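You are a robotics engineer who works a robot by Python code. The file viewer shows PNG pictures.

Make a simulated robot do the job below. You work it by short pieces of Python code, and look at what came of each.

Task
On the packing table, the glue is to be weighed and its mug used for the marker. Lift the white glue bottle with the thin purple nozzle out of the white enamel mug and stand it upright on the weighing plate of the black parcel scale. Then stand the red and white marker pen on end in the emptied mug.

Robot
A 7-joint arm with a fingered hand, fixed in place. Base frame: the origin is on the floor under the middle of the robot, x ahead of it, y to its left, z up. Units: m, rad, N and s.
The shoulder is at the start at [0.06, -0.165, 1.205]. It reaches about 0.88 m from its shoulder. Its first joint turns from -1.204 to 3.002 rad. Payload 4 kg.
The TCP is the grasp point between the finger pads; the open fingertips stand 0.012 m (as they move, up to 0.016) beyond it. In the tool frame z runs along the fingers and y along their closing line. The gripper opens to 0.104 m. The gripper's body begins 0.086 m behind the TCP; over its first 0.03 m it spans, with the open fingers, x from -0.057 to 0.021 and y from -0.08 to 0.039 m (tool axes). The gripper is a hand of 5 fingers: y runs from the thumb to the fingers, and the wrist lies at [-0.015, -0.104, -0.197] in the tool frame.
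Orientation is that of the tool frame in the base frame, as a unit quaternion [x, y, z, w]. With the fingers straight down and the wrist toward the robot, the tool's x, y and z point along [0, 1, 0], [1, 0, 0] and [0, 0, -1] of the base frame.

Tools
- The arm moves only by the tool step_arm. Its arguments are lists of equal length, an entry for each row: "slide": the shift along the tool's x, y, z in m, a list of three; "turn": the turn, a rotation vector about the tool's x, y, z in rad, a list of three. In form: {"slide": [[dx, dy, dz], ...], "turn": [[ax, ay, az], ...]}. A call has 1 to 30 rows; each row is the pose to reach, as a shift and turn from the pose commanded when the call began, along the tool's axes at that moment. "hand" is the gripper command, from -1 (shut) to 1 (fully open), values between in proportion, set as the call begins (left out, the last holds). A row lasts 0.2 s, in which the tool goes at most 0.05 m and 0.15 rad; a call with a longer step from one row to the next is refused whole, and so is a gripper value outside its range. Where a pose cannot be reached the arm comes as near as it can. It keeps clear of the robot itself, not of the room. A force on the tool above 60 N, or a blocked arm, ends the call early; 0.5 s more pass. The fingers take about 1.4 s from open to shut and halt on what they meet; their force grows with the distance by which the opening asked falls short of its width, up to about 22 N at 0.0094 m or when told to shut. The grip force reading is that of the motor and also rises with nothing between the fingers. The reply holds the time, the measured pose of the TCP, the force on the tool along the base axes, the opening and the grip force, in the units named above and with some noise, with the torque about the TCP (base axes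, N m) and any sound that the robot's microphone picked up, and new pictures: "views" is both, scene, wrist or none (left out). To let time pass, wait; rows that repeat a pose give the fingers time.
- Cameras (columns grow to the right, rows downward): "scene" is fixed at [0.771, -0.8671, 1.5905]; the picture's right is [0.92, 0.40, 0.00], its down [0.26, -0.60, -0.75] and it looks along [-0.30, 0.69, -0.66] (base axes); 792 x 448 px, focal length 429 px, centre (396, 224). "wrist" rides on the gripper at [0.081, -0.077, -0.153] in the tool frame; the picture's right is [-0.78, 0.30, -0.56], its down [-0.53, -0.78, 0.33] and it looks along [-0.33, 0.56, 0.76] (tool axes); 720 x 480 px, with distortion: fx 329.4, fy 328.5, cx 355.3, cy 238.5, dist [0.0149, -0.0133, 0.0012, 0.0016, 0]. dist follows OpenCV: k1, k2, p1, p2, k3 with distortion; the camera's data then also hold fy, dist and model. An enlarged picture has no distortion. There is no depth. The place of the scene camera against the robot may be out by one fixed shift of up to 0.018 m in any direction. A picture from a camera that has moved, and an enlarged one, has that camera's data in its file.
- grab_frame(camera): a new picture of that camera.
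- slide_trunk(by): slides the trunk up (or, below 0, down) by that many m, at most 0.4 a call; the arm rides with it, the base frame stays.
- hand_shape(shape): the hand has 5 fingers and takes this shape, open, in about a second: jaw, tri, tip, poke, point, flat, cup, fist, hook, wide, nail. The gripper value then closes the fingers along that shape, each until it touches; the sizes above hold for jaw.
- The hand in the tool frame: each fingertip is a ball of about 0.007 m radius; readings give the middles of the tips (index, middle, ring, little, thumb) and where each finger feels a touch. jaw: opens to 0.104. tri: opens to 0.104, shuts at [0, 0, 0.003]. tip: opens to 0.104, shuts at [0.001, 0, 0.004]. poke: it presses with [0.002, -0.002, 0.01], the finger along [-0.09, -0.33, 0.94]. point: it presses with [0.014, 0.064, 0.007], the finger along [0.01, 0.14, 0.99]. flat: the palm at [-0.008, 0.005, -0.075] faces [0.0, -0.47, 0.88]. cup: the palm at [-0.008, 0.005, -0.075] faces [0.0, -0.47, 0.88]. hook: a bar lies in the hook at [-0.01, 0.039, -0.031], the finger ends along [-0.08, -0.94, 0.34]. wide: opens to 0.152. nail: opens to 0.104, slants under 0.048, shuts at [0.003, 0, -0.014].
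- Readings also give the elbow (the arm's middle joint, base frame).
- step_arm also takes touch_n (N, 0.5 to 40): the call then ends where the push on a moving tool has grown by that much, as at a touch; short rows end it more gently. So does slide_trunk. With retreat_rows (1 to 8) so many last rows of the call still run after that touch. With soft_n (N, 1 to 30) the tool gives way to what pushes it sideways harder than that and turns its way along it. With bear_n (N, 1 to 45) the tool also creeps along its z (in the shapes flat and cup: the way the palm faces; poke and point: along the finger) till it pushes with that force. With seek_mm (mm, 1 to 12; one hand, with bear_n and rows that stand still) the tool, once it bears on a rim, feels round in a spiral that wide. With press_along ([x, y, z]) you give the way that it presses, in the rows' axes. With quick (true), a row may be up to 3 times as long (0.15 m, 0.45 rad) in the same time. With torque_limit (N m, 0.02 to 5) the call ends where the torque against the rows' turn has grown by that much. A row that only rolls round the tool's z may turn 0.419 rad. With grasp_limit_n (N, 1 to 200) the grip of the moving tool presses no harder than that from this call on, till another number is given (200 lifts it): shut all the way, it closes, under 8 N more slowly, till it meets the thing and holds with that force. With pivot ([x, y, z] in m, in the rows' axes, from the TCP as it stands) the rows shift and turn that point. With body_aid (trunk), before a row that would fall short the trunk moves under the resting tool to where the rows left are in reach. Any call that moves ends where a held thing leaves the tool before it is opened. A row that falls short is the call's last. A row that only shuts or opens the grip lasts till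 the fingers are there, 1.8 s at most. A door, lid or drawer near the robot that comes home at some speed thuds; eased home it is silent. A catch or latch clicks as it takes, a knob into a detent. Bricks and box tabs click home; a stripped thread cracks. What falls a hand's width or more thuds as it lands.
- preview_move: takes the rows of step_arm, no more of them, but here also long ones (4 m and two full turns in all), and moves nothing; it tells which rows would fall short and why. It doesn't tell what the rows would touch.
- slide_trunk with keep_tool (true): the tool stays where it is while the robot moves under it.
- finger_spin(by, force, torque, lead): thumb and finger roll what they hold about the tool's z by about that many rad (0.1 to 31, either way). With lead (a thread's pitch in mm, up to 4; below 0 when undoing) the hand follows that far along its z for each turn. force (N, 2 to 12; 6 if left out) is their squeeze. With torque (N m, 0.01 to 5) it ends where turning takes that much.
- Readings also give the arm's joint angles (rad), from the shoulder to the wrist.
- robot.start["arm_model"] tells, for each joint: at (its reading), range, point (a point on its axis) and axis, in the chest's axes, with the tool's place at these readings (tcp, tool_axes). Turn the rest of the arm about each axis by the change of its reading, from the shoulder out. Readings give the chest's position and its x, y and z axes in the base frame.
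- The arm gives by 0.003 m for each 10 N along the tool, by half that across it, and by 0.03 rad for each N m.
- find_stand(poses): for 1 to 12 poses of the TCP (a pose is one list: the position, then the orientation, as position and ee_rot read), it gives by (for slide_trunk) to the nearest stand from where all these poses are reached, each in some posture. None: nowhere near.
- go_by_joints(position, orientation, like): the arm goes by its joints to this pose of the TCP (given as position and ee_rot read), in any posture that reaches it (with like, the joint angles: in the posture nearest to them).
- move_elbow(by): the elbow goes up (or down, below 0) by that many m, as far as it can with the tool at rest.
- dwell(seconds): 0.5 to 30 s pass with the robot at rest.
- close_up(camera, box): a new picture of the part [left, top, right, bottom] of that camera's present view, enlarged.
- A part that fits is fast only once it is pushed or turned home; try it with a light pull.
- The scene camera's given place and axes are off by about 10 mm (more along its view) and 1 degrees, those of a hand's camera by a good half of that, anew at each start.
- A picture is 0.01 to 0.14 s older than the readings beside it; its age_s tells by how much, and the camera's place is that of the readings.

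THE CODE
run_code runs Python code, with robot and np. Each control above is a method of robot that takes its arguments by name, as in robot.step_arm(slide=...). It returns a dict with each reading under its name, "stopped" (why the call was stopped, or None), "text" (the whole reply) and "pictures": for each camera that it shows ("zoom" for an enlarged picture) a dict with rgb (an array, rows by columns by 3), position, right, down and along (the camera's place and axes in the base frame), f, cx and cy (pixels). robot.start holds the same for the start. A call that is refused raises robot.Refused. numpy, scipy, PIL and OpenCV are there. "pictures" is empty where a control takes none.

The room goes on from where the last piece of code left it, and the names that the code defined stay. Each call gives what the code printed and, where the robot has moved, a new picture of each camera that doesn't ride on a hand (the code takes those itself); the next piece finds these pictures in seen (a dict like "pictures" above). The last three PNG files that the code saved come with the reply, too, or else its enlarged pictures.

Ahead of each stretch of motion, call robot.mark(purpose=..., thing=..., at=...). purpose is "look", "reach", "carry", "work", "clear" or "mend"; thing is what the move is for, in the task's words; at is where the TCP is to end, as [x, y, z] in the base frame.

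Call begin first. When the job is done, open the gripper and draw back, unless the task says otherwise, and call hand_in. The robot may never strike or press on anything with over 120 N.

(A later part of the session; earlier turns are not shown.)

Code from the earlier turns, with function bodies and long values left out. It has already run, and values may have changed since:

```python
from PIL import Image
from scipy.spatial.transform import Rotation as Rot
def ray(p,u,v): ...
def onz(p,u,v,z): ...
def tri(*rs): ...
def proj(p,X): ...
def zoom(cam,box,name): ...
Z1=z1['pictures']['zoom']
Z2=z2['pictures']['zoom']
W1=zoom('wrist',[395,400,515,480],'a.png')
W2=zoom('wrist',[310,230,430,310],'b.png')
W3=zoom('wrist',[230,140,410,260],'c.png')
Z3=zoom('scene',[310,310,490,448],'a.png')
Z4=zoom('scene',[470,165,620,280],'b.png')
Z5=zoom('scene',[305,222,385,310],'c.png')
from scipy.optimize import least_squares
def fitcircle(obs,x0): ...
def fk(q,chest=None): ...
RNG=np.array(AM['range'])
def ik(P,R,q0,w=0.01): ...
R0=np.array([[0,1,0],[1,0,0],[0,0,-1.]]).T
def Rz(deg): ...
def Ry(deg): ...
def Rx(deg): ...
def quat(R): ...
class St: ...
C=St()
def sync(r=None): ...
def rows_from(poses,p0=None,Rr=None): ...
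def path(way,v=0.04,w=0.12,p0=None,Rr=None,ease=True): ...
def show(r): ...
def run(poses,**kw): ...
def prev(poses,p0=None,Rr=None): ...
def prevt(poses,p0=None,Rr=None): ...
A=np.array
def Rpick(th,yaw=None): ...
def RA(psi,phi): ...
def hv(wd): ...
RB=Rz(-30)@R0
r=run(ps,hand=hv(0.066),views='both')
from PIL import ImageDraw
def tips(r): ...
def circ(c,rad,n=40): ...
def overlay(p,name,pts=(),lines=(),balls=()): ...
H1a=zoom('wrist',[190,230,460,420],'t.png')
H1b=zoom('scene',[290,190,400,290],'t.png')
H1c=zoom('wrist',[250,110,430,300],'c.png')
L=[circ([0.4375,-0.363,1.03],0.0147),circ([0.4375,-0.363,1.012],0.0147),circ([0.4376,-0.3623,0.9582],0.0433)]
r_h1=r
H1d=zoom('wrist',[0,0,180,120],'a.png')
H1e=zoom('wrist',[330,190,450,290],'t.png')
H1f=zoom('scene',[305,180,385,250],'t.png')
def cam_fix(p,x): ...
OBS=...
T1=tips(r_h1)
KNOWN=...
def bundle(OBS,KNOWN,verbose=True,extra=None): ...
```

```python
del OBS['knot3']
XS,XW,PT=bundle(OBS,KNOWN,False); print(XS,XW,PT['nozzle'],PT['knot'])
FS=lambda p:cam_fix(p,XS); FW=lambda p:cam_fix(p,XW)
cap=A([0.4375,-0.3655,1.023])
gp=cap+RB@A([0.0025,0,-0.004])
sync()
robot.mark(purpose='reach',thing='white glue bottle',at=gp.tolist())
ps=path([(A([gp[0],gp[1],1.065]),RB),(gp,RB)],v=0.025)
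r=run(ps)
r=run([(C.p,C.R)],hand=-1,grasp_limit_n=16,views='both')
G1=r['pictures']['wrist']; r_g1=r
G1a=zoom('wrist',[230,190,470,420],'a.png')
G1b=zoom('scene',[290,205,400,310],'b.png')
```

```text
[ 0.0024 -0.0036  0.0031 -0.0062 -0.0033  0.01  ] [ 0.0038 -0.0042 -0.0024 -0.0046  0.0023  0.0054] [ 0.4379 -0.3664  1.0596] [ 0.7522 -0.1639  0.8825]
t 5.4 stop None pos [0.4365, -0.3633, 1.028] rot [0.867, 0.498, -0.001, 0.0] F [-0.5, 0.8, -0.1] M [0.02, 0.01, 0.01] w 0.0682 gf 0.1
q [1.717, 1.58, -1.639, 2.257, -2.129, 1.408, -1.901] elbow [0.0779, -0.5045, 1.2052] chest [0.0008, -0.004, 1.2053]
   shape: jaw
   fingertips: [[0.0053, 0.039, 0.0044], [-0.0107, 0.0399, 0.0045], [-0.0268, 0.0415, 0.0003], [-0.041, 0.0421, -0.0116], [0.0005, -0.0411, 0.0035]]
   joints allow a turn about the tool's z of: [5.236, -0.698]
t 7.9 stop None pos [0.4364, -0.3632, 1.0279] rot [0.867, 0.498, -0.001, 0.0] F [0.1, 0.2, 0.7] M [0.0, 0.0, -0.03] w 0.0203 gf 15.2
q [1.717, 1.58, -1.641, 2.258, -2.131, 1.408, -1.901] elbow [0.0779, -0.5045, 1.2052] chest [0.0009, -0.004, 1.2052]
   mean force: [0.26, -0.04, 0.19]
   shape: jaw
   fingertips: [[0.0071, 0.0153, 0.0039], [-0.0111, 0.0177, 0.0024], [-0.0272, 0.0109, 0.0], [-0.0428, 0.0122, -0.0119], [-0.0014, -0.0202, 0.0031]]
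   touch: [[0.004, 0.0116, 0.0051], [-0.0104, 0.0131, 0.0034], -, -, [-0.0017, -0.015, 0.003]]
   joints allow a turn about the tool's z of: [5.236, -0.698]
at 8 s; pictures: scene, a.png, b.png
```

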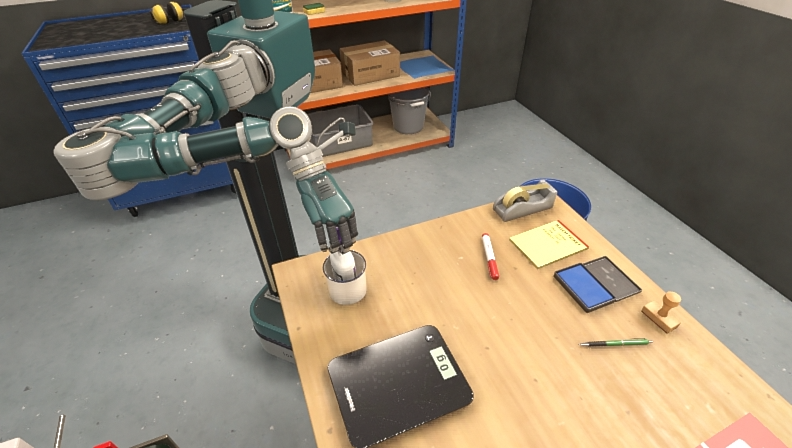

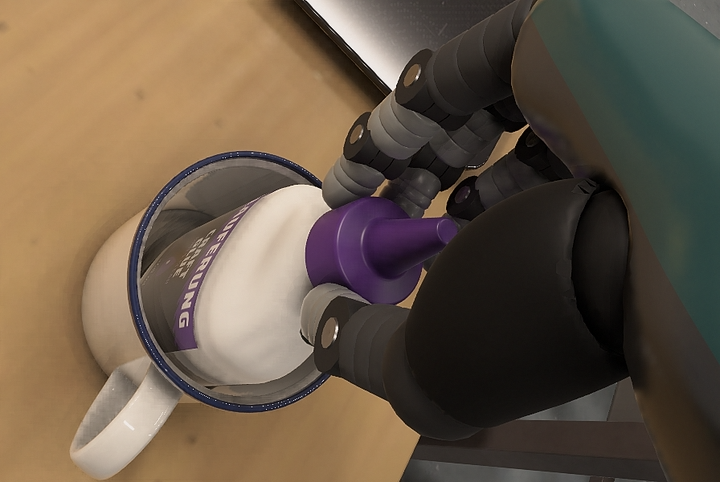

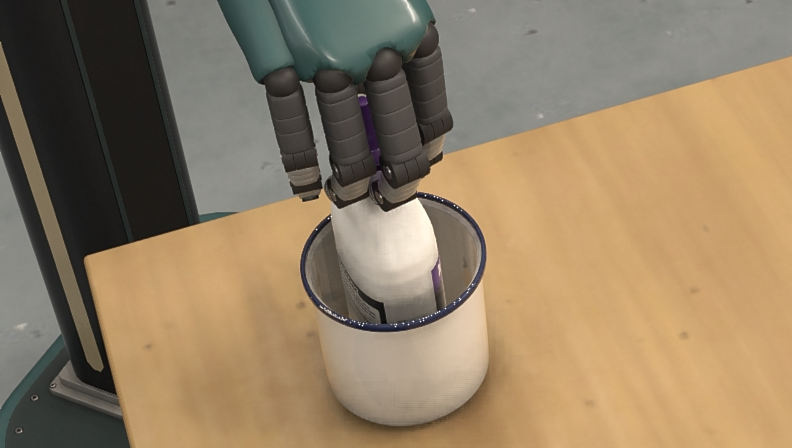

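```python
cs=A([onz(FS(Z3),u,v,0.900) for u,v in [(153,163),(508,38),(645,295),(245,462)]]); print(cs,cs.mean(0))
sc=cs.mean(0); back=(cs[0]+cs[3])/2-(cs[1]+cs[2])/2; back/=np.linalg.norm(back)
place=sc+back*0.012; print(place)
boff=RB@A([0.003,0.001,0])
pB=A([place[0]+boff[0],place[1]+boff[1],1.043])
robot.mark(purpose='carry',thing='white glue bottle',at=pB.tolist())
p=C.p.copy()
r=run([(p+[0,0,d],C.R) for d in (0.004,0.014,0.03,0.05,0.072,0.092,0.105)],views='both')
a=zoom('wrist',[170,190,470,430],'a.png')
b=zoom('scene',[270,160,410,310],'b.png')
```

```text
[[ 0.4849 -0.5354  0.9   ]
 [ 0.6375 -0.3809  0.9   ]
 [ 0.7544 -0.5021  0.9   ]
 [ 0.6039 -0.6536  0.9   ]] [ 0.6202 -0.518   0.9   ]
[ 0.6117 -0.5265  0.9   ]
t 9.9 stop None pos [0.4373, -0.3661, 1.1326] rot [0.867, 0.498, 0.0, -0.001] F [-0.1, -0.1, -2.5] M [0.0, 0.0, 0.01] w 0.0194 gf 15.8
q [1.859, 1.506, -1.421, 2.173, -1.908, 1.662, -2.033] elbow [0.1012, -0.5004, 1.2208] chest [0.0012, -0.0042, 1.2052]
   shape: jaw
   fingertips: [[0.0071, 0.0153, 0.0039], [-0.0111, 0.0177, 0.0024], [-0.0276, 0.0105, 0.0001], [-0.0433, 0.0114, -0.0122], [0.0013, -0.0194, 0.0034]]
   touch: [[0.0053, 0.0108, 0.0047], [-0.0095, 0.0124, 0.0036], -, -, [-0.001, -0.0143, 0.0031]]
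   joints allow a turn about the tool's z of: [2.094, -0.698]
at 10 s; pictures: scene, a.png, b.png
```

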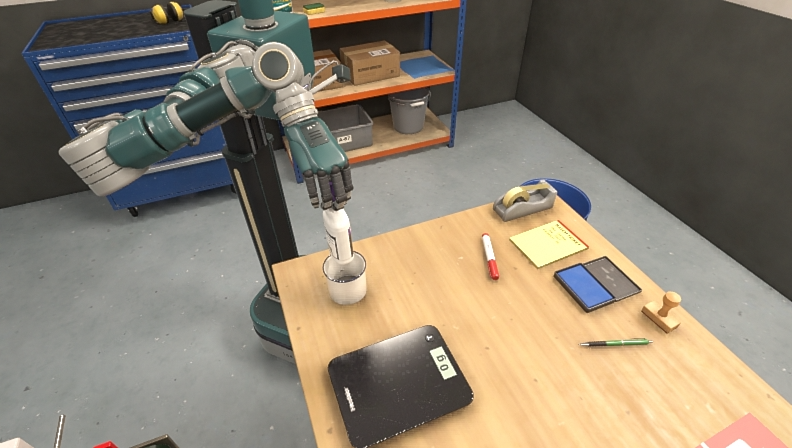

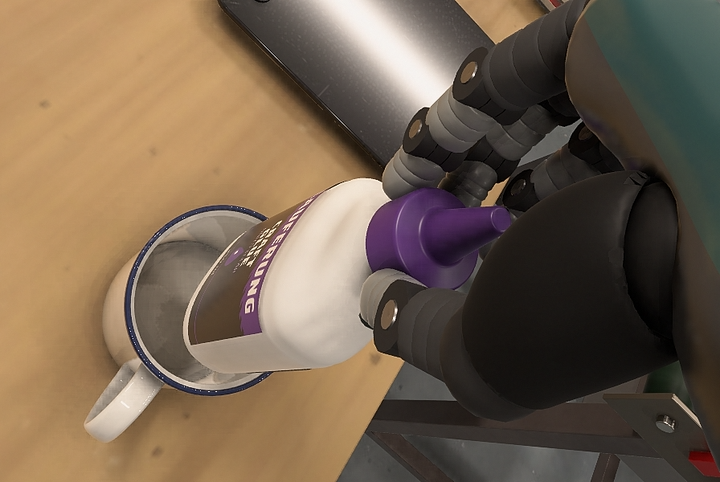

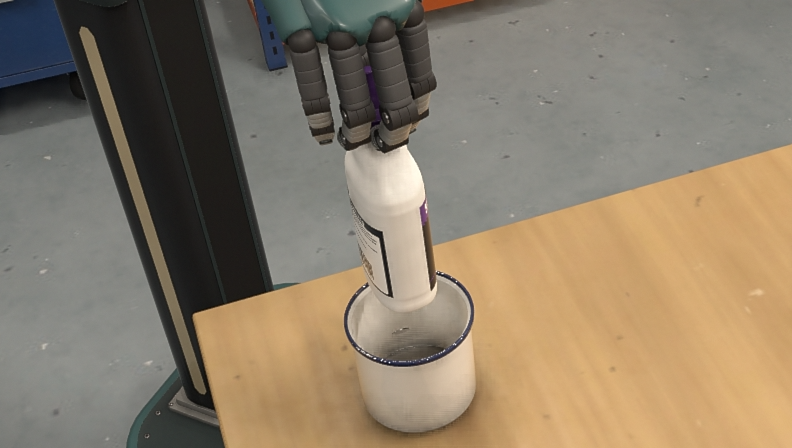

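```python
r_l=r; La,Lb=a,b
def toolray(p,rr,u,v):
    o,d=ray(FW(p),u,v); R=Rot.from_quat(rr['ee_rot']).as_matrix(); return R.T@(o-A(rr['position'])),R.T@d
for p,rr,u,v in ((G1a,r_g1,448,229),(La,r_l,502,219)):
    o,d=toolray(p,rr,u,v); print(o+d*(-0.0316-o[2])/d[2])
def ell(c,a,b,ang,n=40):
    t=np.linspace(0,2*np.pi,n); return A(c)+np.c_[a*np.cos(t),b*np.sin(t),0*t]@Rz(ang).T
Rn=Rot.from_quat(r['ee_rot']).as_matrix()
cc=A(r['position'])+Rn@A([-0.002,0.0,0.004]); print(cc)
L=[circ([cc[0],cc[1],z],0.022) for z in (0.990,1.075)]+[circ([cc[0],cc[1],1.1365],0.0147),A([[cc[0],cc[1],0.99],[cc[0],cc[1],1.164]])]
overlay(FW(La),'a.png',[],L); overlay(FS(Lb),'b.png',[],L)
```

```text
[-0.0055  0.     -0.0316]
[-0.0046 -0.0007 -0.0316]
[ 0.4363 -0.3678  1.1286]
at 10 s; pictures: a.png, b.png
```

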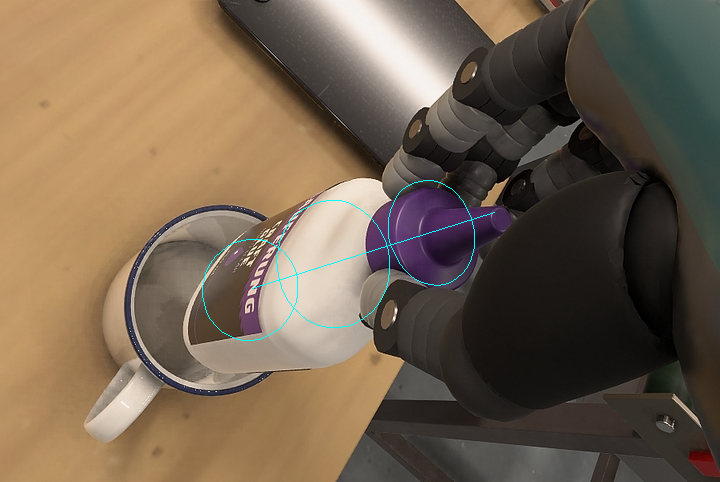

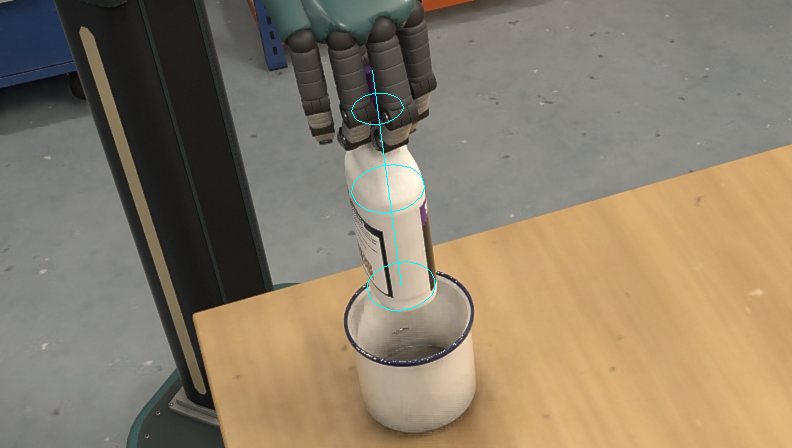

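```python
p0=C.p.copy(); Rb=C.R.copy()
dxy=pB-p0; dxy[2]=0
way=[(p0+dxy*0.35+[0,0,0.0],Rb),(A([*(p0+dxy*0.85)[:2],1.105]),Rb),(A([pB[0],pB[1],1.056]),Rb)]
ps=path(way,v=0.028); print(len(ps)); print(prevt(ps))
r=run(ps)
p=C.p.copy()
r=run([(p-[0,0,0.003*i],C.R) for i in range(1,9)],touch_n=2.5,views='both')
a=zoom('wrist',[170,190,470,430],'a.png')
b=zoom('scene',[310,270,490,448],'b.png')
```

```text
12
every row is in reach
t 11.7 stop stopped in row 7: the held thing left the tool; the commanded pose is now the measured one pos [0.5258, -0.4479, 1.1319] rot [0.867, 0.498, -0.001, -0.002] F [0.4, -0.7, -0.1] M [-0.03, 0.01, 0.03] w 0.0033 gf 0.1
q [1.766, 1.388, -1.429, 1.744, -1.967, 1.473, -2.299] elbow [0.1408, -0.494, 1.2276] chest [0.0006, -0.0037, 1.2102]
   shape: jaw
   fingertips: [[0.0057, 0.0064, 0.0044], [-0.011, 0.01, 0.0033], [-0.0273, 0.0042, 0.0], [-0.0437, 0.0062, -0.0126], [0.0, -0.0091, 0.0028]]
   joints allow a turn about the tool's z of: [2.094, -0.524]
   heard: thud
   stopped in row 7: the held thing left the tool; the commanded pose is now the measured one
t 13.9 stop None pos [0.5272, -0.4469, 1.1075] rot [0.867, 0.498, -0.002, -0.005] F [-0.9, 0.1, -0.3] M [-0.02, -0.02, -0.01] w 0.0 gf 15.5
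q [1.721, 1.405, -1.447, 1.765, -1.986, 1.421, -2.271] elbow [0.134, -0.4983, 1.2235] chest [0.0017, -0.0048, 1.2116]
   shape: jaw
   fingertips: [[0.0054, 0.0048, 0.0058], [-0.0112, 0.0051, 0.0025], [-0.0273, 0.0042, 0.0], [-0.0437, 0.0062, -0.0126], [-0.0022, 0.0002, 0.0013]]
   joints allow a turn about the tool's z of: [2.269, -0.524]
at 14 s; pictures: scene, a.png, b.png
```

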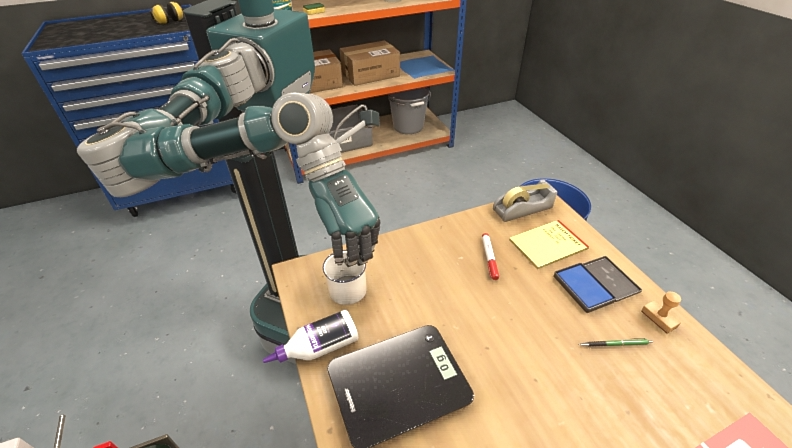

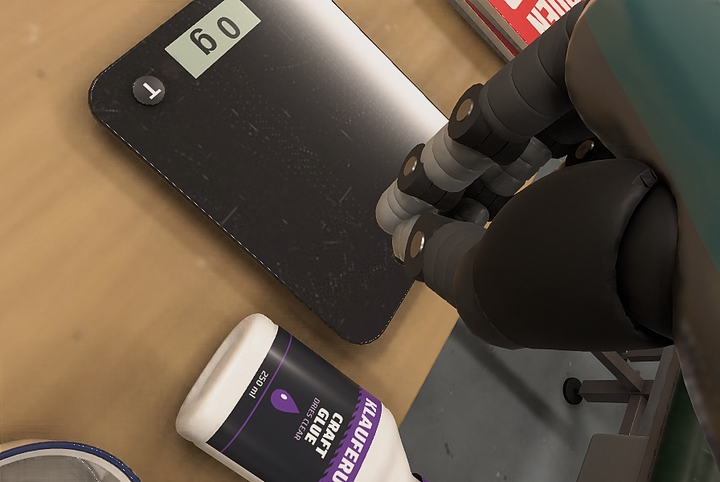

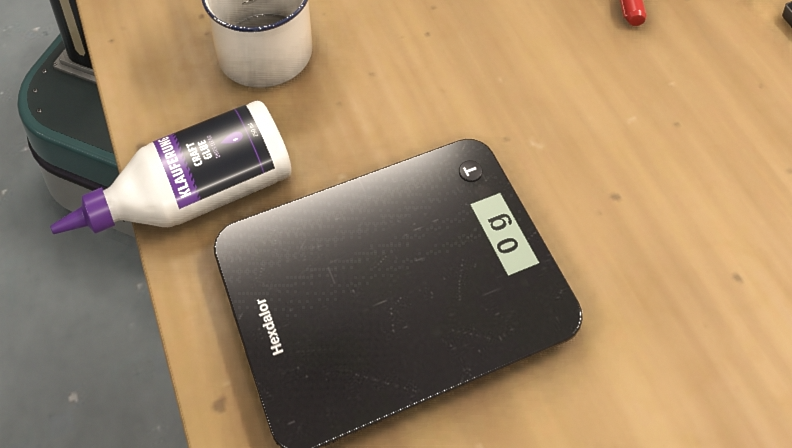

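```python
r_d=r; Da,Db=a,b
D0=robot.grab_frame(camera='wrist')['pictures']['wrist']; Image.fromarray(D0['rgb']).save('a.png')
D1=zoom('wrist',[220,330,400,480],'b.png')
D2=zoom('scene',[250,295,380,385],'c.png')
```

```text
at 14 s; pictures: a.png, b.png, c.png
```

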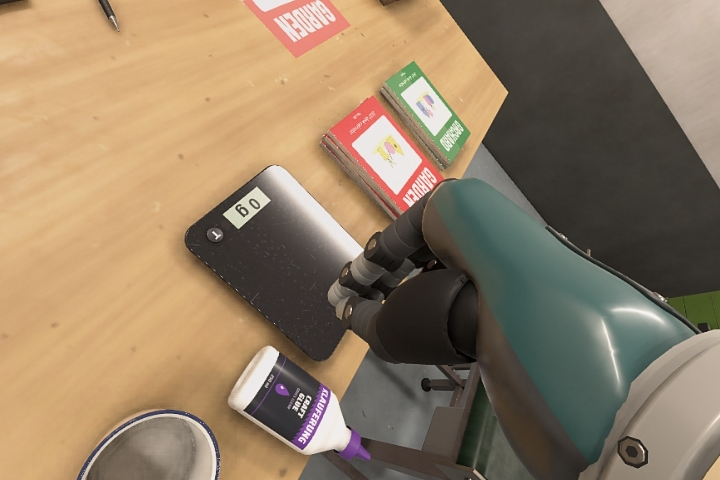

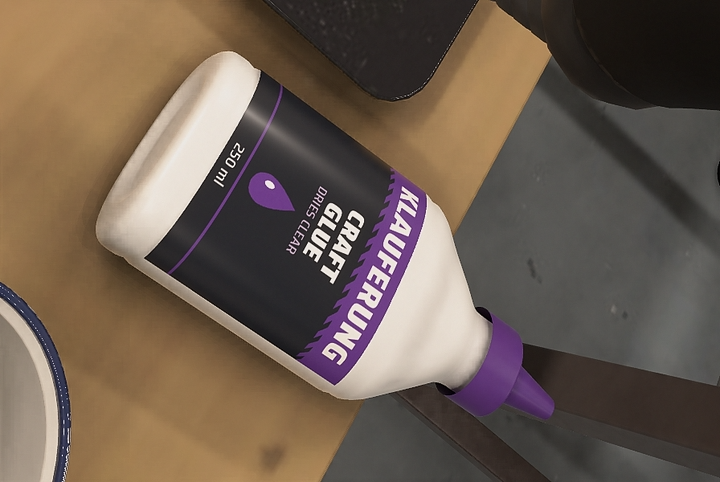

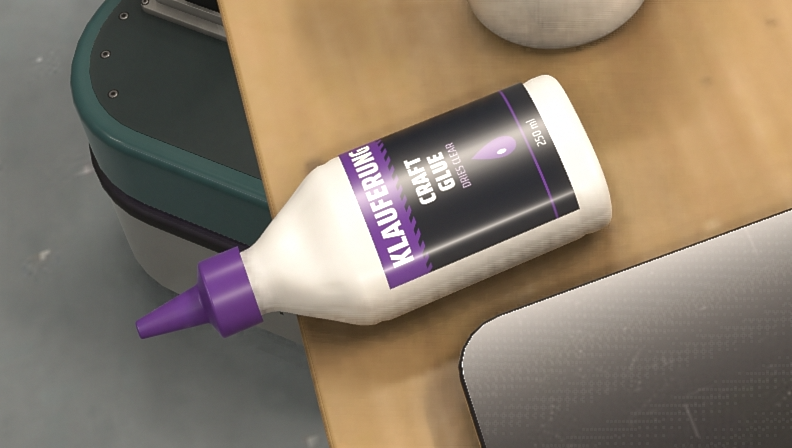

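```python
new={
 'b_noz':[('s',D2,140,329),('w',D1,551,408)],
 'b_dot':[('s',D2,502,152),('w',D1,269,184)],
 'b_l1':[('s',D2,579,209),('w',D1,262,70)],
 'b_l2':[('s',D2,522,83),('w',D1,145,258)],
 'b_l3':[('s',D2,390,289),('w',D1,427,196)],
 'b_l4':[('s',D2,339,155),('w',D1,335,386)],
 'b_l5':[('s',D2,557,218),('w',D1,282,87)],
 'b_l6':[('s',D2,500,91),('w',D1,168,275)],
}
OBS.update(new)
OBS['T']+= [('w',Da,149,91)]
OBS['d1']+=[('w',Da,164,50)]; OBS['d4']+=[('w',Da,196,79)]; OBS['d3']+=[('w',Da,261,21)]
XS,XW,PT=bundle(OBS,KNOWN)
mid0=(PT['b_l1']+PT['b_l2'])/2; mid1=(PT['b_l3']+PT['b_l4'])/2
print(mid0,mid1,np.linalg.norm(PT['b_l1']-PT['b_l2']),np.linalg.norm(mid1-mid0))
```

```text
[ 0.0044 -0.0035 -0.0034 -0.007  -0.005   0.0204] [ 0.0029 -0.0042  0.0001 -0.0055  0.0079  0.0103]
nozzle [ 0.4377 -0.3665  1.0598] [[0.2, 0.1], [0.4, -0.1], [0.0, 0.4]]
T [ 0.6412 -0.4219  0.8993] [[0.0, 0.0], [0.5, 0.2], [-0.4, -0.1]]
d1 [ 0.6674 -0.4309  0.8982] [[0.1, -0.1], [0.1, 1.2], [0.0, -0.6]]
d2 [ 0.7101 -0.4733  0.8975] [[0.2, -0.1], [0.3, 0.5]]
d3 [ 0.6933 -0.49    0.898 ] [[0.0, -0.0], [0.0, 0.2], [0.0, -0.2]]
d4 [ 0.6502 -0.4473  0.8995] [[0.0, 0.0], [0.6, 0.4], [-0.5, -0.3]]
knot [ 0.7543 -0.168   0.8811] [[-0.1, 0.2], [0.7, -0.2], [-0.3, -0.1]]
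pad1 [ 0.7225 -0.0825  0.8887] [[-0.0, 0.0], [0.0, -0.2]]
pad2 [0.8208 0.0262 0.8884] [[-0.0, 0.0], [0.0, -0.1]]
pad3 [ 0.8    -0.1531  0.8888] [[-0.1, 0.1], [-0.0, -0.1]]
pad4 [ 0.8975 -0.0439  0.8872] [[0.1, -0.1], [-0.2, 1.0]]
text [ 0.6839 -0.1398  0.8972] [[0.0, -0.0], [-0.0, 0.0]]
b_noz [ 0.3822 -0.5834  0.9027] [[0.1, 0.1], [0.2, 0.2]]
b_dot [ 0.4754 -0.4777  0.9222] [[0.2, 0.0], [0.2, 0.3]]
b_l1 [ 0.5093 -0.4825  0.9108] [[0.1, 0.0], [0.1, 0.2]]
b_l2 [ 0.4626 -0.4415  0.9136] [[-0.3, -0.1], [-0.3, -0.5]]
b_l3 [ 0.4608 -0.5385  0.9105] [[-0.3, -0.1], [-0.3, -0.5]]
b_l4 [ 0.4142 -0.4976  0.9135] [[-0.1, -0.0], [-0.1, -0.1]]
b_l5 [ 0.5032 -0.489   0.9106] [[-0.0, -0.0], [-0.0, -0.1]]
b_l6 [ 0.4565 -0.448   0.9135] [[-0.2, -0.0], [-0.2, -0.3]]
k0  [[0.8], [0.7]]
k1  [[-0.3], [-0.3]]
k2  [[-0.3], [-1.0]]
k3  [[1.1], [-1.1]]
k4  [[1.0], [0.3]]
k5  [[0.5], [0.1]]
k6  [[-0.2], [-0.2]]
k7  [[-1.0], [-0.5]]
[ 0.4859 -0.462   0.9122] [ 0.4375 -0.518   0.912 ] 0.06216916631116452 0.07405990582258755
at 14 s; pictures: none, as the robot has not moved
```

```python
ba=(PT['b_noz']-mid0); ba[2]=0; ba/=np.linalg.norm(ba); print(ba,np.degrees(np.arctan2(ba[1],ba[0])))
ba=(mid1-mid0)+(PT['b_noz']-mid0); ba[2]=0; ba/=np.linalg.norm(ba)
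bw=A([-ba[1],ba[0],0]); b0=mid0-ba*0.0143; b0[2]=0.902; print(b0,ba,bw)
def sect(s_,a=0.033,b=0.020,n=2.7):
    t=np.linspace(0,2*np.pi,60); u=a*np.sign(np.cos(t))*np.abs(np.cos(t))**(2/n); v=b*np.sign(np.sin(t))*np.abs(np.sin(t))**(2/n)
    return b0+ba*s_+np.outer(u,bw)+np.outer(v,[0,0,1])
L=[sect(x) for x in (0.0,0.0143,0.05,0.088)]+[A([b0,b0+ba*0.174])]
overlay(FW(D1),'a.png',[],L); overlay(FS(D2),'b.png',[],L)
cs=A([onz(FS(Z3),u,v,0.899) for u,v in [(153,163),(508,38),(645,295),(245,462)]]); print(cs,cs.mean(0))
for u,v in [(463,380),(461,360),(467,338),(484,322),(510,313),(600,279),(700,243)]:
    X=onz(FS(D2),u,v,0.899); print('scale edge s,w',(X-b0)@ba,(X-b0)@bw)
byaw=np.degrees(np.arctan2(-ba[1],-ba[0]))-90; print(byaw)
def RBf(psi,phi):
    z=A([np.cos(np.radians(psi))*np.cos(np.radians(phi)),np.sin(np.radians(psi))*np.cos(np.radians(phi)),-np.sin(np.radians(phi))])
    y=A([-np.sin(np.radians(psi)),np.cos(np.radians(psi)),0]); return np.c_[np.cross(y,z),y,z]
sync(r_d)
for th in (15,22):
  Rg=Rz(byaw)@R0@Ry(th); g=b0+ba*0.066+[0,0,0.004]
  for psi in (-130,-100,-70,-45,-20,0):
    seq=[(g+[0,0,0.08],Rg),(g,Rg),(g+[0.02,0.01,0.06],Rg),(A([0.612,-0.53,1.0]),RBf(psi,th)),(A([0.612,-0.53,0.965]),RBf(psi,th))]
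    print(th,psi,prevt(seq))
c=zoom('scene',[270,80,400,200],'c.png')
```

```text
[-0.6499 -0.76    0.    ] -130.53645356525448
[ 0.4953 -0.4512  0.902 ] [-0.6513 -0.7588  0.    ] [ 0.7588 -0.6513  0.    ]
[[ 0.4825 -0.5377  0.899 ]
 [ 0.6378 -0.384   0.899 ]
 [ 0.7546 -0.5068  0.899 ]
 [ 0.602  -0.6578  0.899 ]] [ 0.6192 -0.5216  0.899 ]
scale edge s,w 0.07601443140406727 0.07015280204818276
scale edge s,w 0.0740224435940437 0.062436974355694015
scale edge s,w 0.06914556664984726 0.055159466579178654
scale edge s,w 0.061438893392710185 0.05188003581770337
scale edge s,w 0.05170325358220137 0.052746989809828705
scale edge s,w 0.017053361005317357 0.054692082464995795
scale edge s,w -0.022169628866908618 0.05760722360529162
-40.63877894616225
15 -130 every row is in reach
15 -100 every row is in reach
15 -70 would fall short: row 4, 5 (row 4: joint 3, 5 at its end (1 is at the shoulder); short by 0.045 m and 0.541 rad; another posture of the arm reaches the last pose; with body_aid the robot looks for a place from which the rows are in reach)
15 -45 would fall short: row 4, 5 (row 4: joint 5, 7 at its end (1 is at the shoulder); short by 0.043 m and 0.576 rad; another posture of the arm reaches the last pose; with body_aid the robot looks for a place from which the rows are in reach)
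15 -20 would fall short: row 4, 5 (row 4: joint 5, 7 at its end (1 is at the shoulder); short by 0.03 m and 0.489 rad; another posture of the arm reaches the last pose; with body_aid the robot looks for a place from which the rows are in reach)
15 0 would fall short: row 4, 5 (row 4: joint 5, 7 at its end (1 is at the shoulder); short by 0.03 m and 0.541 rad; another posture of the arm reaches the last pose; with body_aid the robot looks for a place from which the rows are in reach)
22 -130 every row is in reach
22 -100 every row is in reach
22 -70 would fall short: row 4, 5 (row 4: joint 5 at its end (1 is at the shoulder); short by 0.029 m and 0.349 rad; another posture of the arm reaches the last pose; with body_aid the robot looks for a place from which the rows are in reach)
22 -45 would fall short: row 4, 5 (row 4: joint 5, 7 at its end (1 is at the shoulder); short by 0.019 m and 0.262 rad; another posture of the arm reaches the last pose; with body_aid the robot looks for a place from which the rows are in reach)
22 -20 would fall short: row 4, 5 (row 4: joint 5 at its end (1 is at the shoulder); short by 0.035 m and 0.524 rad; another posture of the arm reaches the last pose; with body_aid the robot looks for a place from which the rows are in reach)
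22 0 would fall short: row 4, 5 (row 4: joint 1, 7 at its end (1 is at the shoulder); short by 0.023 m and 0.367 rad; another posture of the arm reaches the last pose; with body_aid the robot looks for a place from which the rows are in reach)
at 14 s; pictures: scene, a.png, b.png, c.png
```

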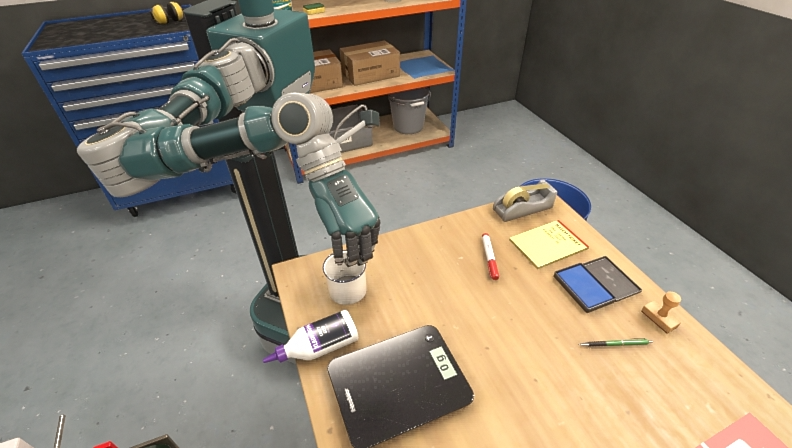

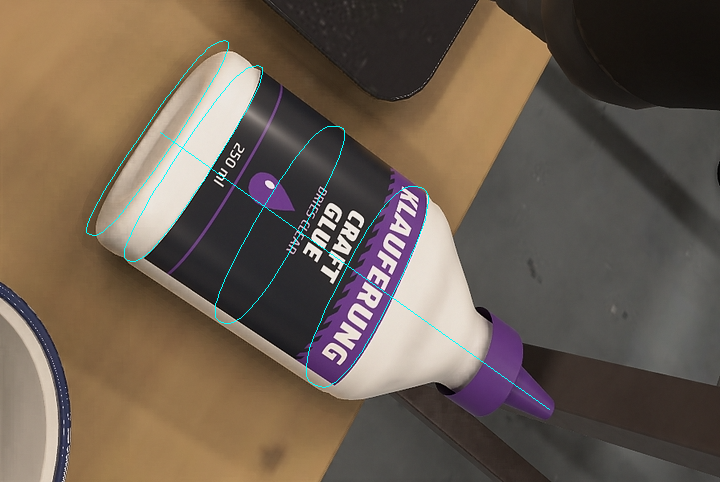

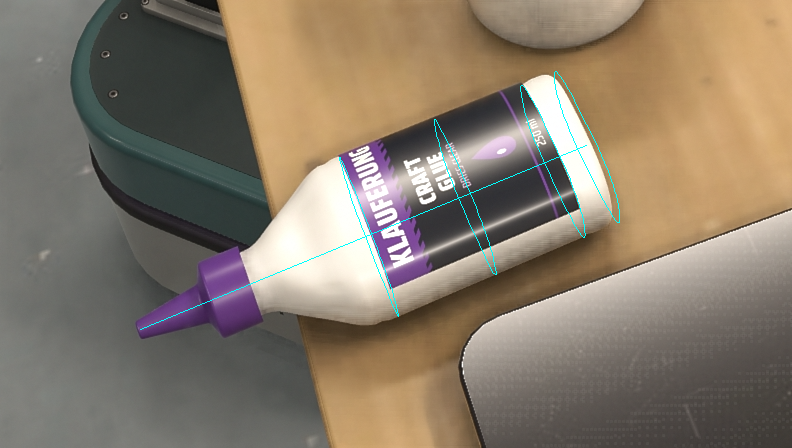

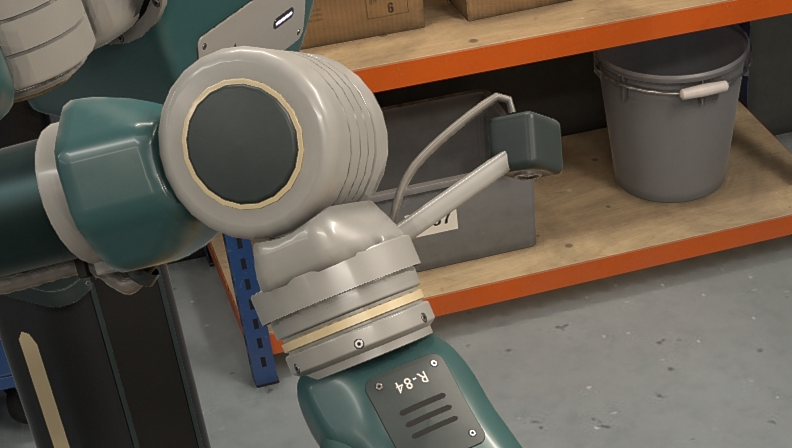

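```python
qn=A(r_d['joint angles'])
def family(P,R,q0,chest=None,n=40,seed=0,branch=1):
    rng=np.random.default_rng(seed); out=[]
    for k in range(n):
        qs=np.clip(q0+rng.normal(0,0.7,7),RNG[:,0]+.05,RNG[:,1]-.05)
        q,e=ik(P,R,qs,w=0.002)
        if e<2e-3 and q[5]*branch>0: out.append((min((q-RNG[:,0]).min(),(RNG[:,1]-q).min()),q))
    out.sort(key=lambda x:-x[0]); return out
for psi in (-140,-130,-115,-100):
    f=family(A([0.612,-0.53,0.965]),RBf(psi,20),A([2.3,0.8,-1.8,1.2,-2.2,1.4,-1.6]),n=16)
    print(psi,len(f))
    for m,q in f[:2]+f[-1:]: print('   ',round(m,2),q,fk(q)[2][3])
Rg=Rz(byaw)@R0@Ry(20); g=b0+ba*0.066+[0,0,0.004]
print(ik(g,Rg,qn))
for nm,P,R in (('pick',g,Rg),('place',A([0.612,-0.53,0.965]),RBf(-125,20))):
    print(nm,'cam',P+R@A([0.085,-0.084,-0.163]),'wrist',P+R@A([-0.015,-0.104,-0.197]),'thumb base',P+R@A([0.024,-0.068,-0.07]))
```

```text
-140 0
-130 14
    0.43 [ 1.5004  0.5683 -2.1347  0.7398 -2.4134  1.5537 -2.4741] [ 0.3542 -0.3335  1.175 ]
    0.41 [ 1.5082  0.5641 -2.1598  0.7399 -2.3928  1.5481 -2.4679] [ 0.355  -0.3325  1.1768]
    0.0 [ 0.9626  0.4133 -0.3886  0.7401  2.4017  1.5505 -3.002 ] [ 0.3287 -0.2943  1.0421]
-115 14
    0.31 [ 1.6273  0.734  -2.2529  1.1305 -2.5316  1.4611 -2.382 ] [ 0.3232 -0.381   1.2087]
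    0.31 [ 1.6137  0.7419 -2.2227  1.1305 -2.5509  1.4687 -2.3933] [ 0.3217 -0.3828  1.2055]
    0.0 [ 1.75    0.6278 -2.5656  1.1305 -2.32    1.3617 -2.2664] [ 0.3401 -0.3557  1.2401]
-100 14
    0.14 [ 1.7167  0.8778 -2.3317  1.3832 -2.7226  1.3238 -2.3521] [ 0.2879 -0.4171  1.226 ]
    0.11 [ 1.777   0.8355 -2.4507  1.3832 -2.6667  1.2973 -2.2949] [ 0.2957 -0.4084  1.24  ]
    0.0 [ 1.5259  0.9568 -2.0018  1.3832 -2.8623  1.3746 -2.4951] [ 0.2702 -0.4322  1.1886]
(array([ 1.5276,  1.7409, -1.9017,  1.8187, -2.1245,  0.5713, -1.9098]), np.float64(0.00023658363434016463))
pick cam [ 0.4042 -0.4282  1.0882] wrist [ 0.3203 -0.4953  1.086 ] thumb base [ 0.3998 -0.458   0.98  ]
place cam [ 0.6477 -0.3325  0.9409] wrist [ 0.63   -0.3229  1.0465] thumb base [ 0.5987 -0.4304  0.9664]
at 14 s; pictures: none, as the robot has not moved
```

```python
_run=run
def go(poses,allow=False,**kw):
    r=_run(poses,**kw)
    if r['stopped'] and not allow: raise RuntimeError('stopped: '+r['stopped'])
    return r
Rg=Rot.from_rotvec(ba*np.radians(2)).as_matrix()@Rz(byaw)@R0@Ry(20)
if Rg[2,1]<0: Rg=Rot.from_rotvec(-ba*np.radians(2)).as_matrix()@Rz(byaw)@R0@Ry(20)
print(Rg)
g=b0+ba*0.066-bw*0.001; g[2]=0.9055
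sync(r_d)
robot.mark(purpose='mend',thing='white glue bottle',at=g.tolist())
ps=path([(g+[0.012,0.008,0.11],Rg),(g+[0,0,0.05],Rg)],v=0.03,w=0.09); print(len(ps),prevt(ps))
r=go(ps,hand=hv(0.078),grasp_limit_n=200,views='both')
r_h2=r; H2=r['pictures']['wrist']
H2a=zoom('wrist',[190,170,480,430],'t.png'); H2b=zoom('scene',[250,270,380,385],'t.png')
L=[sect(x,0.0335) for x in (0.0143,0.088)]+[A([b0,b0+ba*0.174])]
P=[PT[k] for k in ('b_dot','b_l1','b_l2','b_l3','b_l4')]
overlay(FW(H2a),'a.png',P,L,tips(r)); overlay(FS(H2b),'b.png',P,L,tips(r))
```

```text
[[ 0.603   0.7584  0.2476]
 [ 0.7208 -0.6509  0.2382]
 [ 0.3418  0.0349 -0.9391]]
9 every row is in reach
t 16.1 stop None pos [0.452, -0.5, 0.9562] rot [0.893, 0.415, 0.164, -0.056] F [0.1, -0.1, 0.2] M [-0.03, 0.02, -0.02] w 0.0773 gf 0.1
q [1.461, 1.799, -1.702, 1.908, -2.086, 0.679, -1.948] elbow [0.0018, -0.4997, 1.2089] chest [0.0014, -0.0058, 1.206]
   shape: jaw
   fingertips: [[0.0062, 0.0456, 0.0041], [-0.0111, 0.0457, 0.0027], [-0.028, 0.0461, 0.0004], [-0.043, 0.0483, -0.0136], [-0.0003, -0.0464, 0.0029]]
   joints allow a turn about the tool's z of: [5.585, -0.349]
at 16 s; pictures: scene, t.png, a.png, b.png
```

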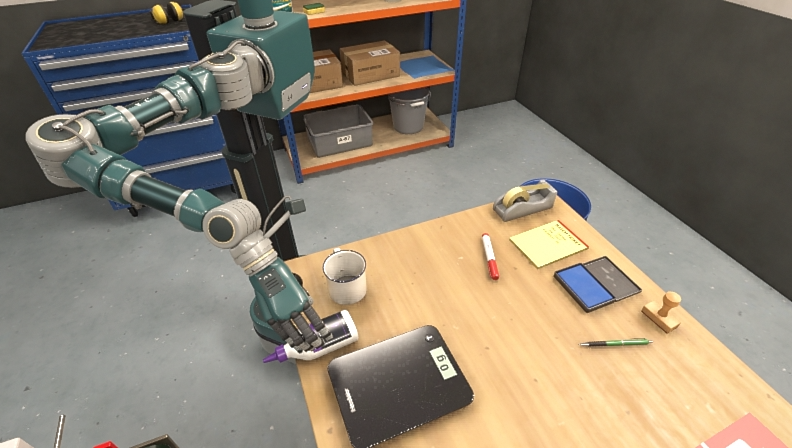

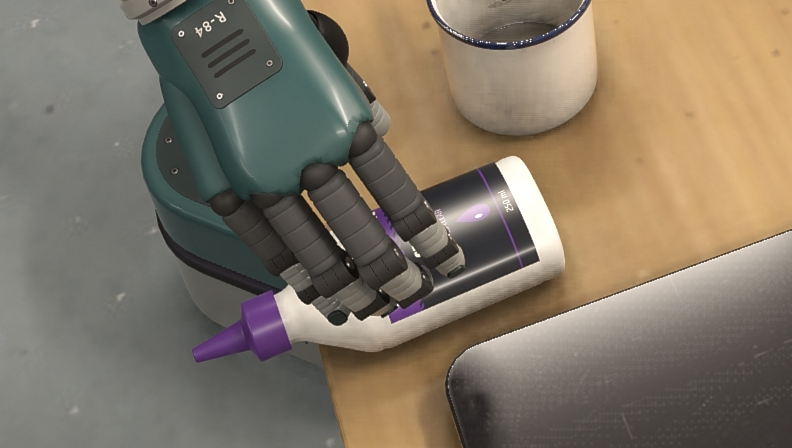

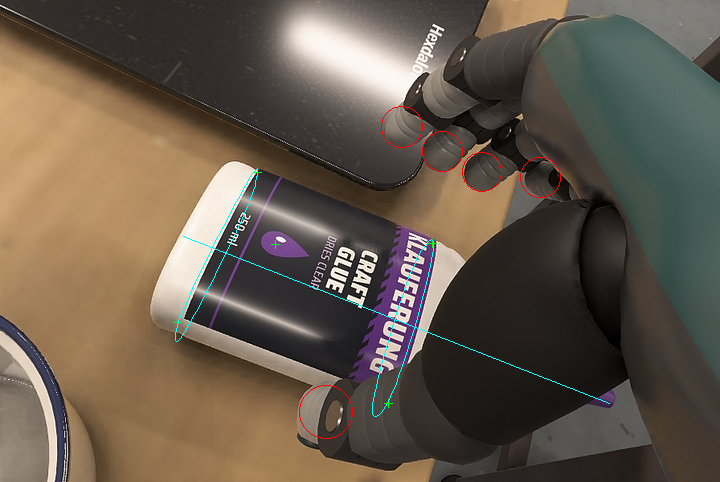

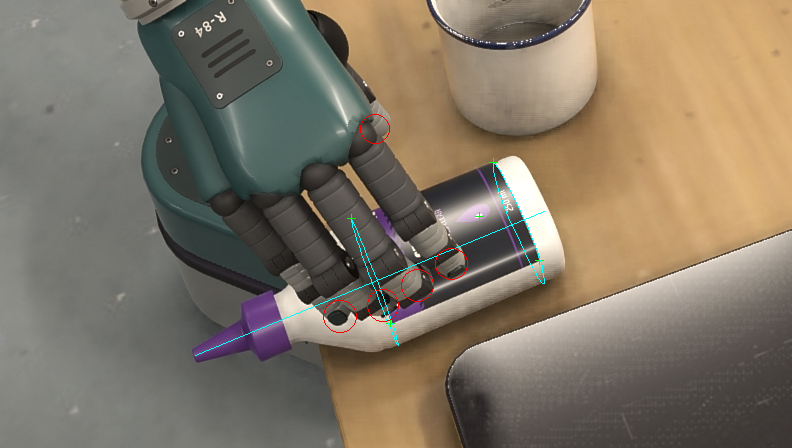

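```python
OBS['b_dot']+=[('w',H2a,281.5,240)]; OBS['b_l1']+=[('w',H2a,258.5,170)]; OBS['b_l2']+=[('w',H2a,184,318)]; OBS['b_l3']+=[('w',H2a,437,241)]
OBS['b_l5']+=[('w',H2a,279,178)]; OBS['b_l6']+=[('w',H2a,208,329)]
T2=tips(r_h2)
KNOWN2=KNOWN+[('w',H2a,404,126,T2[0],0.0015),('w',H2a,441,151,T2[1],0.0015),('w',H2a,482,172,T2[2],0.0015),('s',H2b,449,262,T2[0],0.002),('s',H2b,337,313,T2[3],0.002)]
XS,XW,PT=bundle(OBS,KNOWN2)
mid0=(PT['b_l1']+PT['b_l2'])/2; mid1=(PT['b_l3']+PT['b_l4'])/2
print(mid0,mid1)
for X in T2: print((X-b0)@ba,(X-b0)@bw,X[2])
print('table edge z', tri(ray(FS(D2),272,218),ray(FW(D1),340,450)))
```

```text
[ 0.0025 -0.0048 -0.0052 -0.0093 -0.0022  0.0201] [ 0.0018 -0.0031  0.0002 -0.0018  0.0122  0.0125]
nozzle [ 0.4378 -0.3667  1.0592] [[0.1, -0.0], [-0.1, 0.1], [0.1, 0.1]]
T [ 0.6421 -0.4228  0.8991] [[-0.0, 0.0], [0.3, 0.3], [-0.3, -0.4]]
d1 [ 0.6684 -0.4319  0.8981] [[0.0, -0.1], [-0.2, 1.3], [0.2, -0.8]]
d2 [ 0.7112 -0.4747  0.8979] [[0.2, -0.1], [0.3, 0.5]]
d3 [ 0.6943 -0.4912  0.8981] [[0.0, -0.0], [-0.3, 0.4], [0.3, -0.4]]
d4 [ 0.6512 -0.4483  0.8994] [[-0.0, -0.0], [0.3, 0.5], [-0.3, -0.5]]
knot [ 0.756  -0.169   0.8809] [[-0.2, 0.2], [-0.2, 0.3], [-0.1, -0.7]]
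pad1 [ 0.7244 -0.0837  0.889 ] [[0.0, -0.0], [-0.0, 0.2]]
pad2 [0.8231 0.025  0.8888] [[0.1, -0.0], [-0.1, 0.5]]
pad3 [ 0.8018 -0.1538  0.8885] [[-0.2, 0.2], [-0.1, -0.4]]
pad4 [ 0.8996 -0.0455  0.8881] [[0.2, -0.1], [-0.3, 1.8]]
text [ 0.6857 -0.141   0.8974] [[0.1, -0.0], [-0.0, 0.3]]
b_noz [ 0.3824 -0.5841  0.9019] [[0.2, 0.1], [0.3, 0.4]]
b_dot [ 0.4761 -0.479   0.9224] [[-0.0, 0.1], [1.3, -0.0], [-0.9, 0.2]]
b_l1 [ 0.51   -0.4833  0.9105] [[0.2, -0.0], [0.3, -0.0], [0.0, 0.2]]
b_l2 [ 0.4634 -0.4426  0.9134] [[-0.5, 0.1], [0.6, -0.8], [-1.2, 0.3]]
b_l3 [ 0.4613 -0.5396  0.9105] [[-0.4, -0.0], [0.4, -0.7], [-0.9, 0.1]]
b_l4 [ 0.4146 -0.4981  0.9127] [[0.0, 0.0], [0.0, 0.0]]
b_l5 [ 0.5041 -0.4898  0.9105] [[0.2, -0.1], [0.3, -0.5], [0.2, 0.6]]
b_l6 [ 0.4573 -0.4491  0.9133] [[-0.3, 0.1], [0.6, -0.6], [-0.8, 0.3]]
k0  [[1.0], [0.3]]
k1  [[-0.1], [-0.7]]
k2  [[-0.1], [-1.3]]
k3  [[1.6], [-1.4]]
k4  [[1.0], [-0.2]]
k5  [[0.5], [-0.4]]
k6  [[-0.3], [-0.8]]
k7  [[-1.2], [-1.0]]
k8  [[-0.6], [0.0]]
k9  [[0.7], [-0.3]]
k10  [[0.2], [-0.2]]
k11  [[1.3], [-0.0]]
k12  [[1.6], [0.5]]
[ 0.4867 -0.463   0.9119] [ 0.438  -0.5189  0.9116]
0.057916941174096 0.04460049856063209 0.9560979610005342
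0.07466310043903665 0.04490236787036662 0.9515443882501456
0.09133819410215273 0.0454684064846164 0.9479833699107538
0.11019776004665816 0.04741740967777531 0.9561294216499652
0.0646424272841754 -0.04728577083928451 0.9516966734219862
table edge z (array([ 0.3868, -0.514 ,  0.8768]), [0.0003568302769639067, 0.0003568302769640476])
at 16 s; pictures: none, as the robot has not moved
```

```python
p=C.p.copy(); d=A([0,0,-0.0512])+bw*0.001+ba*0.0
r=go([(p+d*f,C.R) for f in np.linspace(0.1,1,10)],touch_n=4)
r=go([(C.p,C.R)],hand=-1,views='both')
r_g2=r
G2a=zoom('wrist',[190,170,480,430],'a.png'); G2b=zoom('scene',[250,270,380,385],'b.png')
for X in tips(r): print((X-b0)@ba,(X-b0)@bw,X[2])
```

```text
t 18.6 stop None pos [0.4533, -0.5027, 0.9039] rot [0.893, 0.414, 0.164, -0.057] F [-0.2, 0.4, 0.5] M [-0.03, 0.02, 0.0] w 0.0773 gf 0.1
q [1.4, 1.744, -1.808, 1.852, -2.241, 0.541, -1.794] elbow [0.0198, -0.5042, 1.2065] chest [0.0017, -0.0059, 1.206]
   shape: jaw
   fingertips: [[0.0062, 0.0456, 0.0041], [-0.0111, 0.0457, 0.0027], [-0.028, 0.0461, 0.0004], [-0.043, 0.0483, -0.0136], [-0.0003, -0.0464, 0.0029]]
   joints allow a turn about the tool's z of: [5.585, -0.175]
t 20.0 stop None pos [0.4524, -0.5019, 0.9068] rot [0.893, 0.415, 0.165, -0.057] F [-0.2, -0.4, 1.5] M [0.04, -0.01, 0.0] w 0.0583 gf 22.3
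q [1.401, 1.745, -1.808, 1.854, -2.243, 0.541, -1.794] elbow [0.0183, -0.5015, 1.2063] chest [0.0011, -0.0056, 1.206]
   mean force: [0.08, -0.13, 0.57]
   shape: jaw
   fingertips: [[0.006, 0.0363, 0.0044], [-0.0106, 0.0376, 0.0041], [-0.0286, 0.0356, 0.0005], [-0.0429, 0.034, -0.0127], [0.0017, -0.0378, 0.003]]
   touch: [[0.0055, 0.0316, 0.0044], [-0.0108, 0.0324, 0.0037], [-0.0277, 0.0307, 0.0003], -, [0.0007, -0.0332, 0.0043]]
   joints allow a turn about the tool's z of: [5.585, -0.175]
0.05919511627669053 0.0368580638111968 0.9059955114643033
0.0748922745120843 0.03838380741011096 0.9006465555097846
0.09304201129611203 0.03652519938378188 0.8978018005335211
0.11099972865522226 0.0347043954514842 0.9052513012074214
0.06388838508884574 -0.037179878159796995 0.9032357331114995
at 20 s; pictures: scene, a.png, b.png
```

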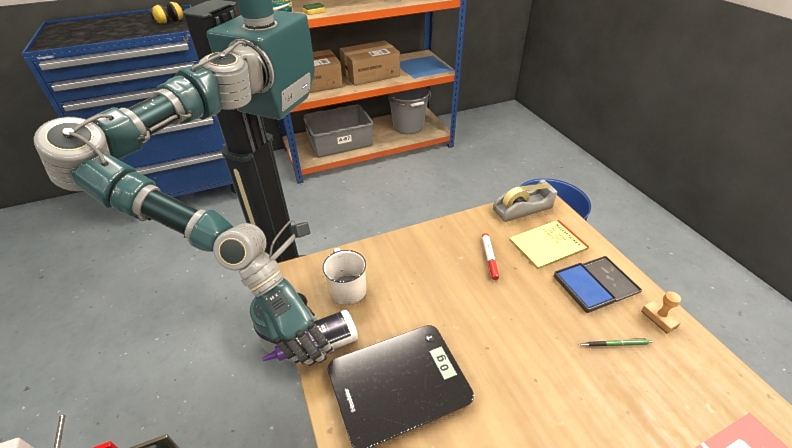

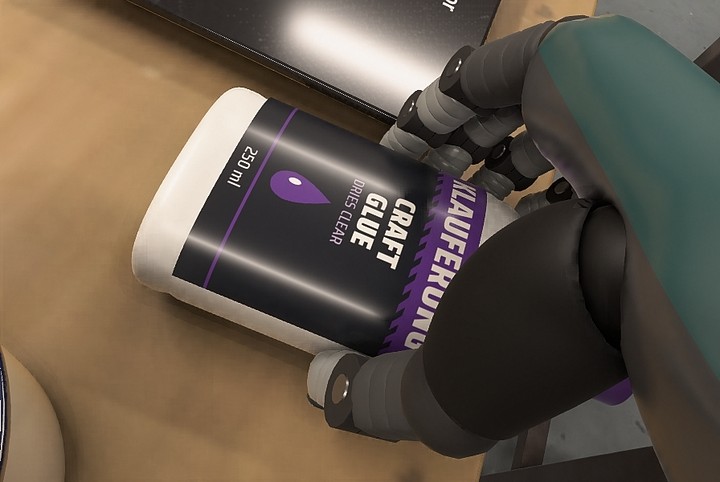

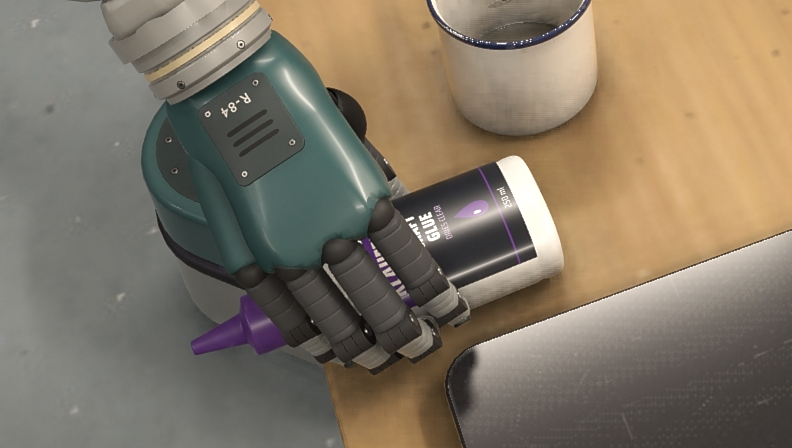

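```python
p=C.p.copy(); Rh=C.R.copy()
pl=A([0.612,-0.530,0.966])
robot.mark(purpose='mend',thing='white glue bottle',at=pl.tolist())
ps=[(p+A([0,0,dz])-ba*ds,Rh) for dz,ds in ((0.003,0),(0.010,0.001),(0.02,0.005),(0.03,0.012),(0.038,0.019),(0.042,0.023))]
print(prevt(ps+[(A([0.612,-0.53,0.99]),RBf(-122,20)),(pl,RBf(-122,20))]))
r=go(ps,views='both'); r_l2=r
L2a=zoom('wrist',[190,170,480,430],'a.png'); L2b=zoom('scene',[260,260,390,375],'b.png')
```

```text
every row is in reach
t 21.7 stop None pos [0.468, -0.4853, 0.9462] rot [0.893, 0.415, 0.165, -0.057] F [0.9, -0.6, -2.1] M [0.03, -0.03, -0.01] w 0.0555 gf 21.9
q [1.424, 1.742, -1.695, 1.908, -2.162, 0.681, -1.847] elbow [0.0211, -0.5015, 1.2103] chest [0.0019, -0.0061, 1.206]
   shape: jaw
   fingertips: [[0.006, 0.0363, 0.0044], [-0.0114, 0.036, 0.0045], [-0.0286, 0.0356, 0.0005], [-0.0425, 0.0315, -0.0121], [0.0004, -0.0379, 0.0034]]
   touch: [[0.0056, 0.033, 0.0042], [-0.012, 0.0322, 0.0036], [-0.0285, 0.0305, -0.0008], -, [-0.0002, -0.0327, 0.0041]]
   joints allow a turn about the tool's z of: [5.585, -0.349]
at 22 s; pictures: scene, a.png, b.png
```

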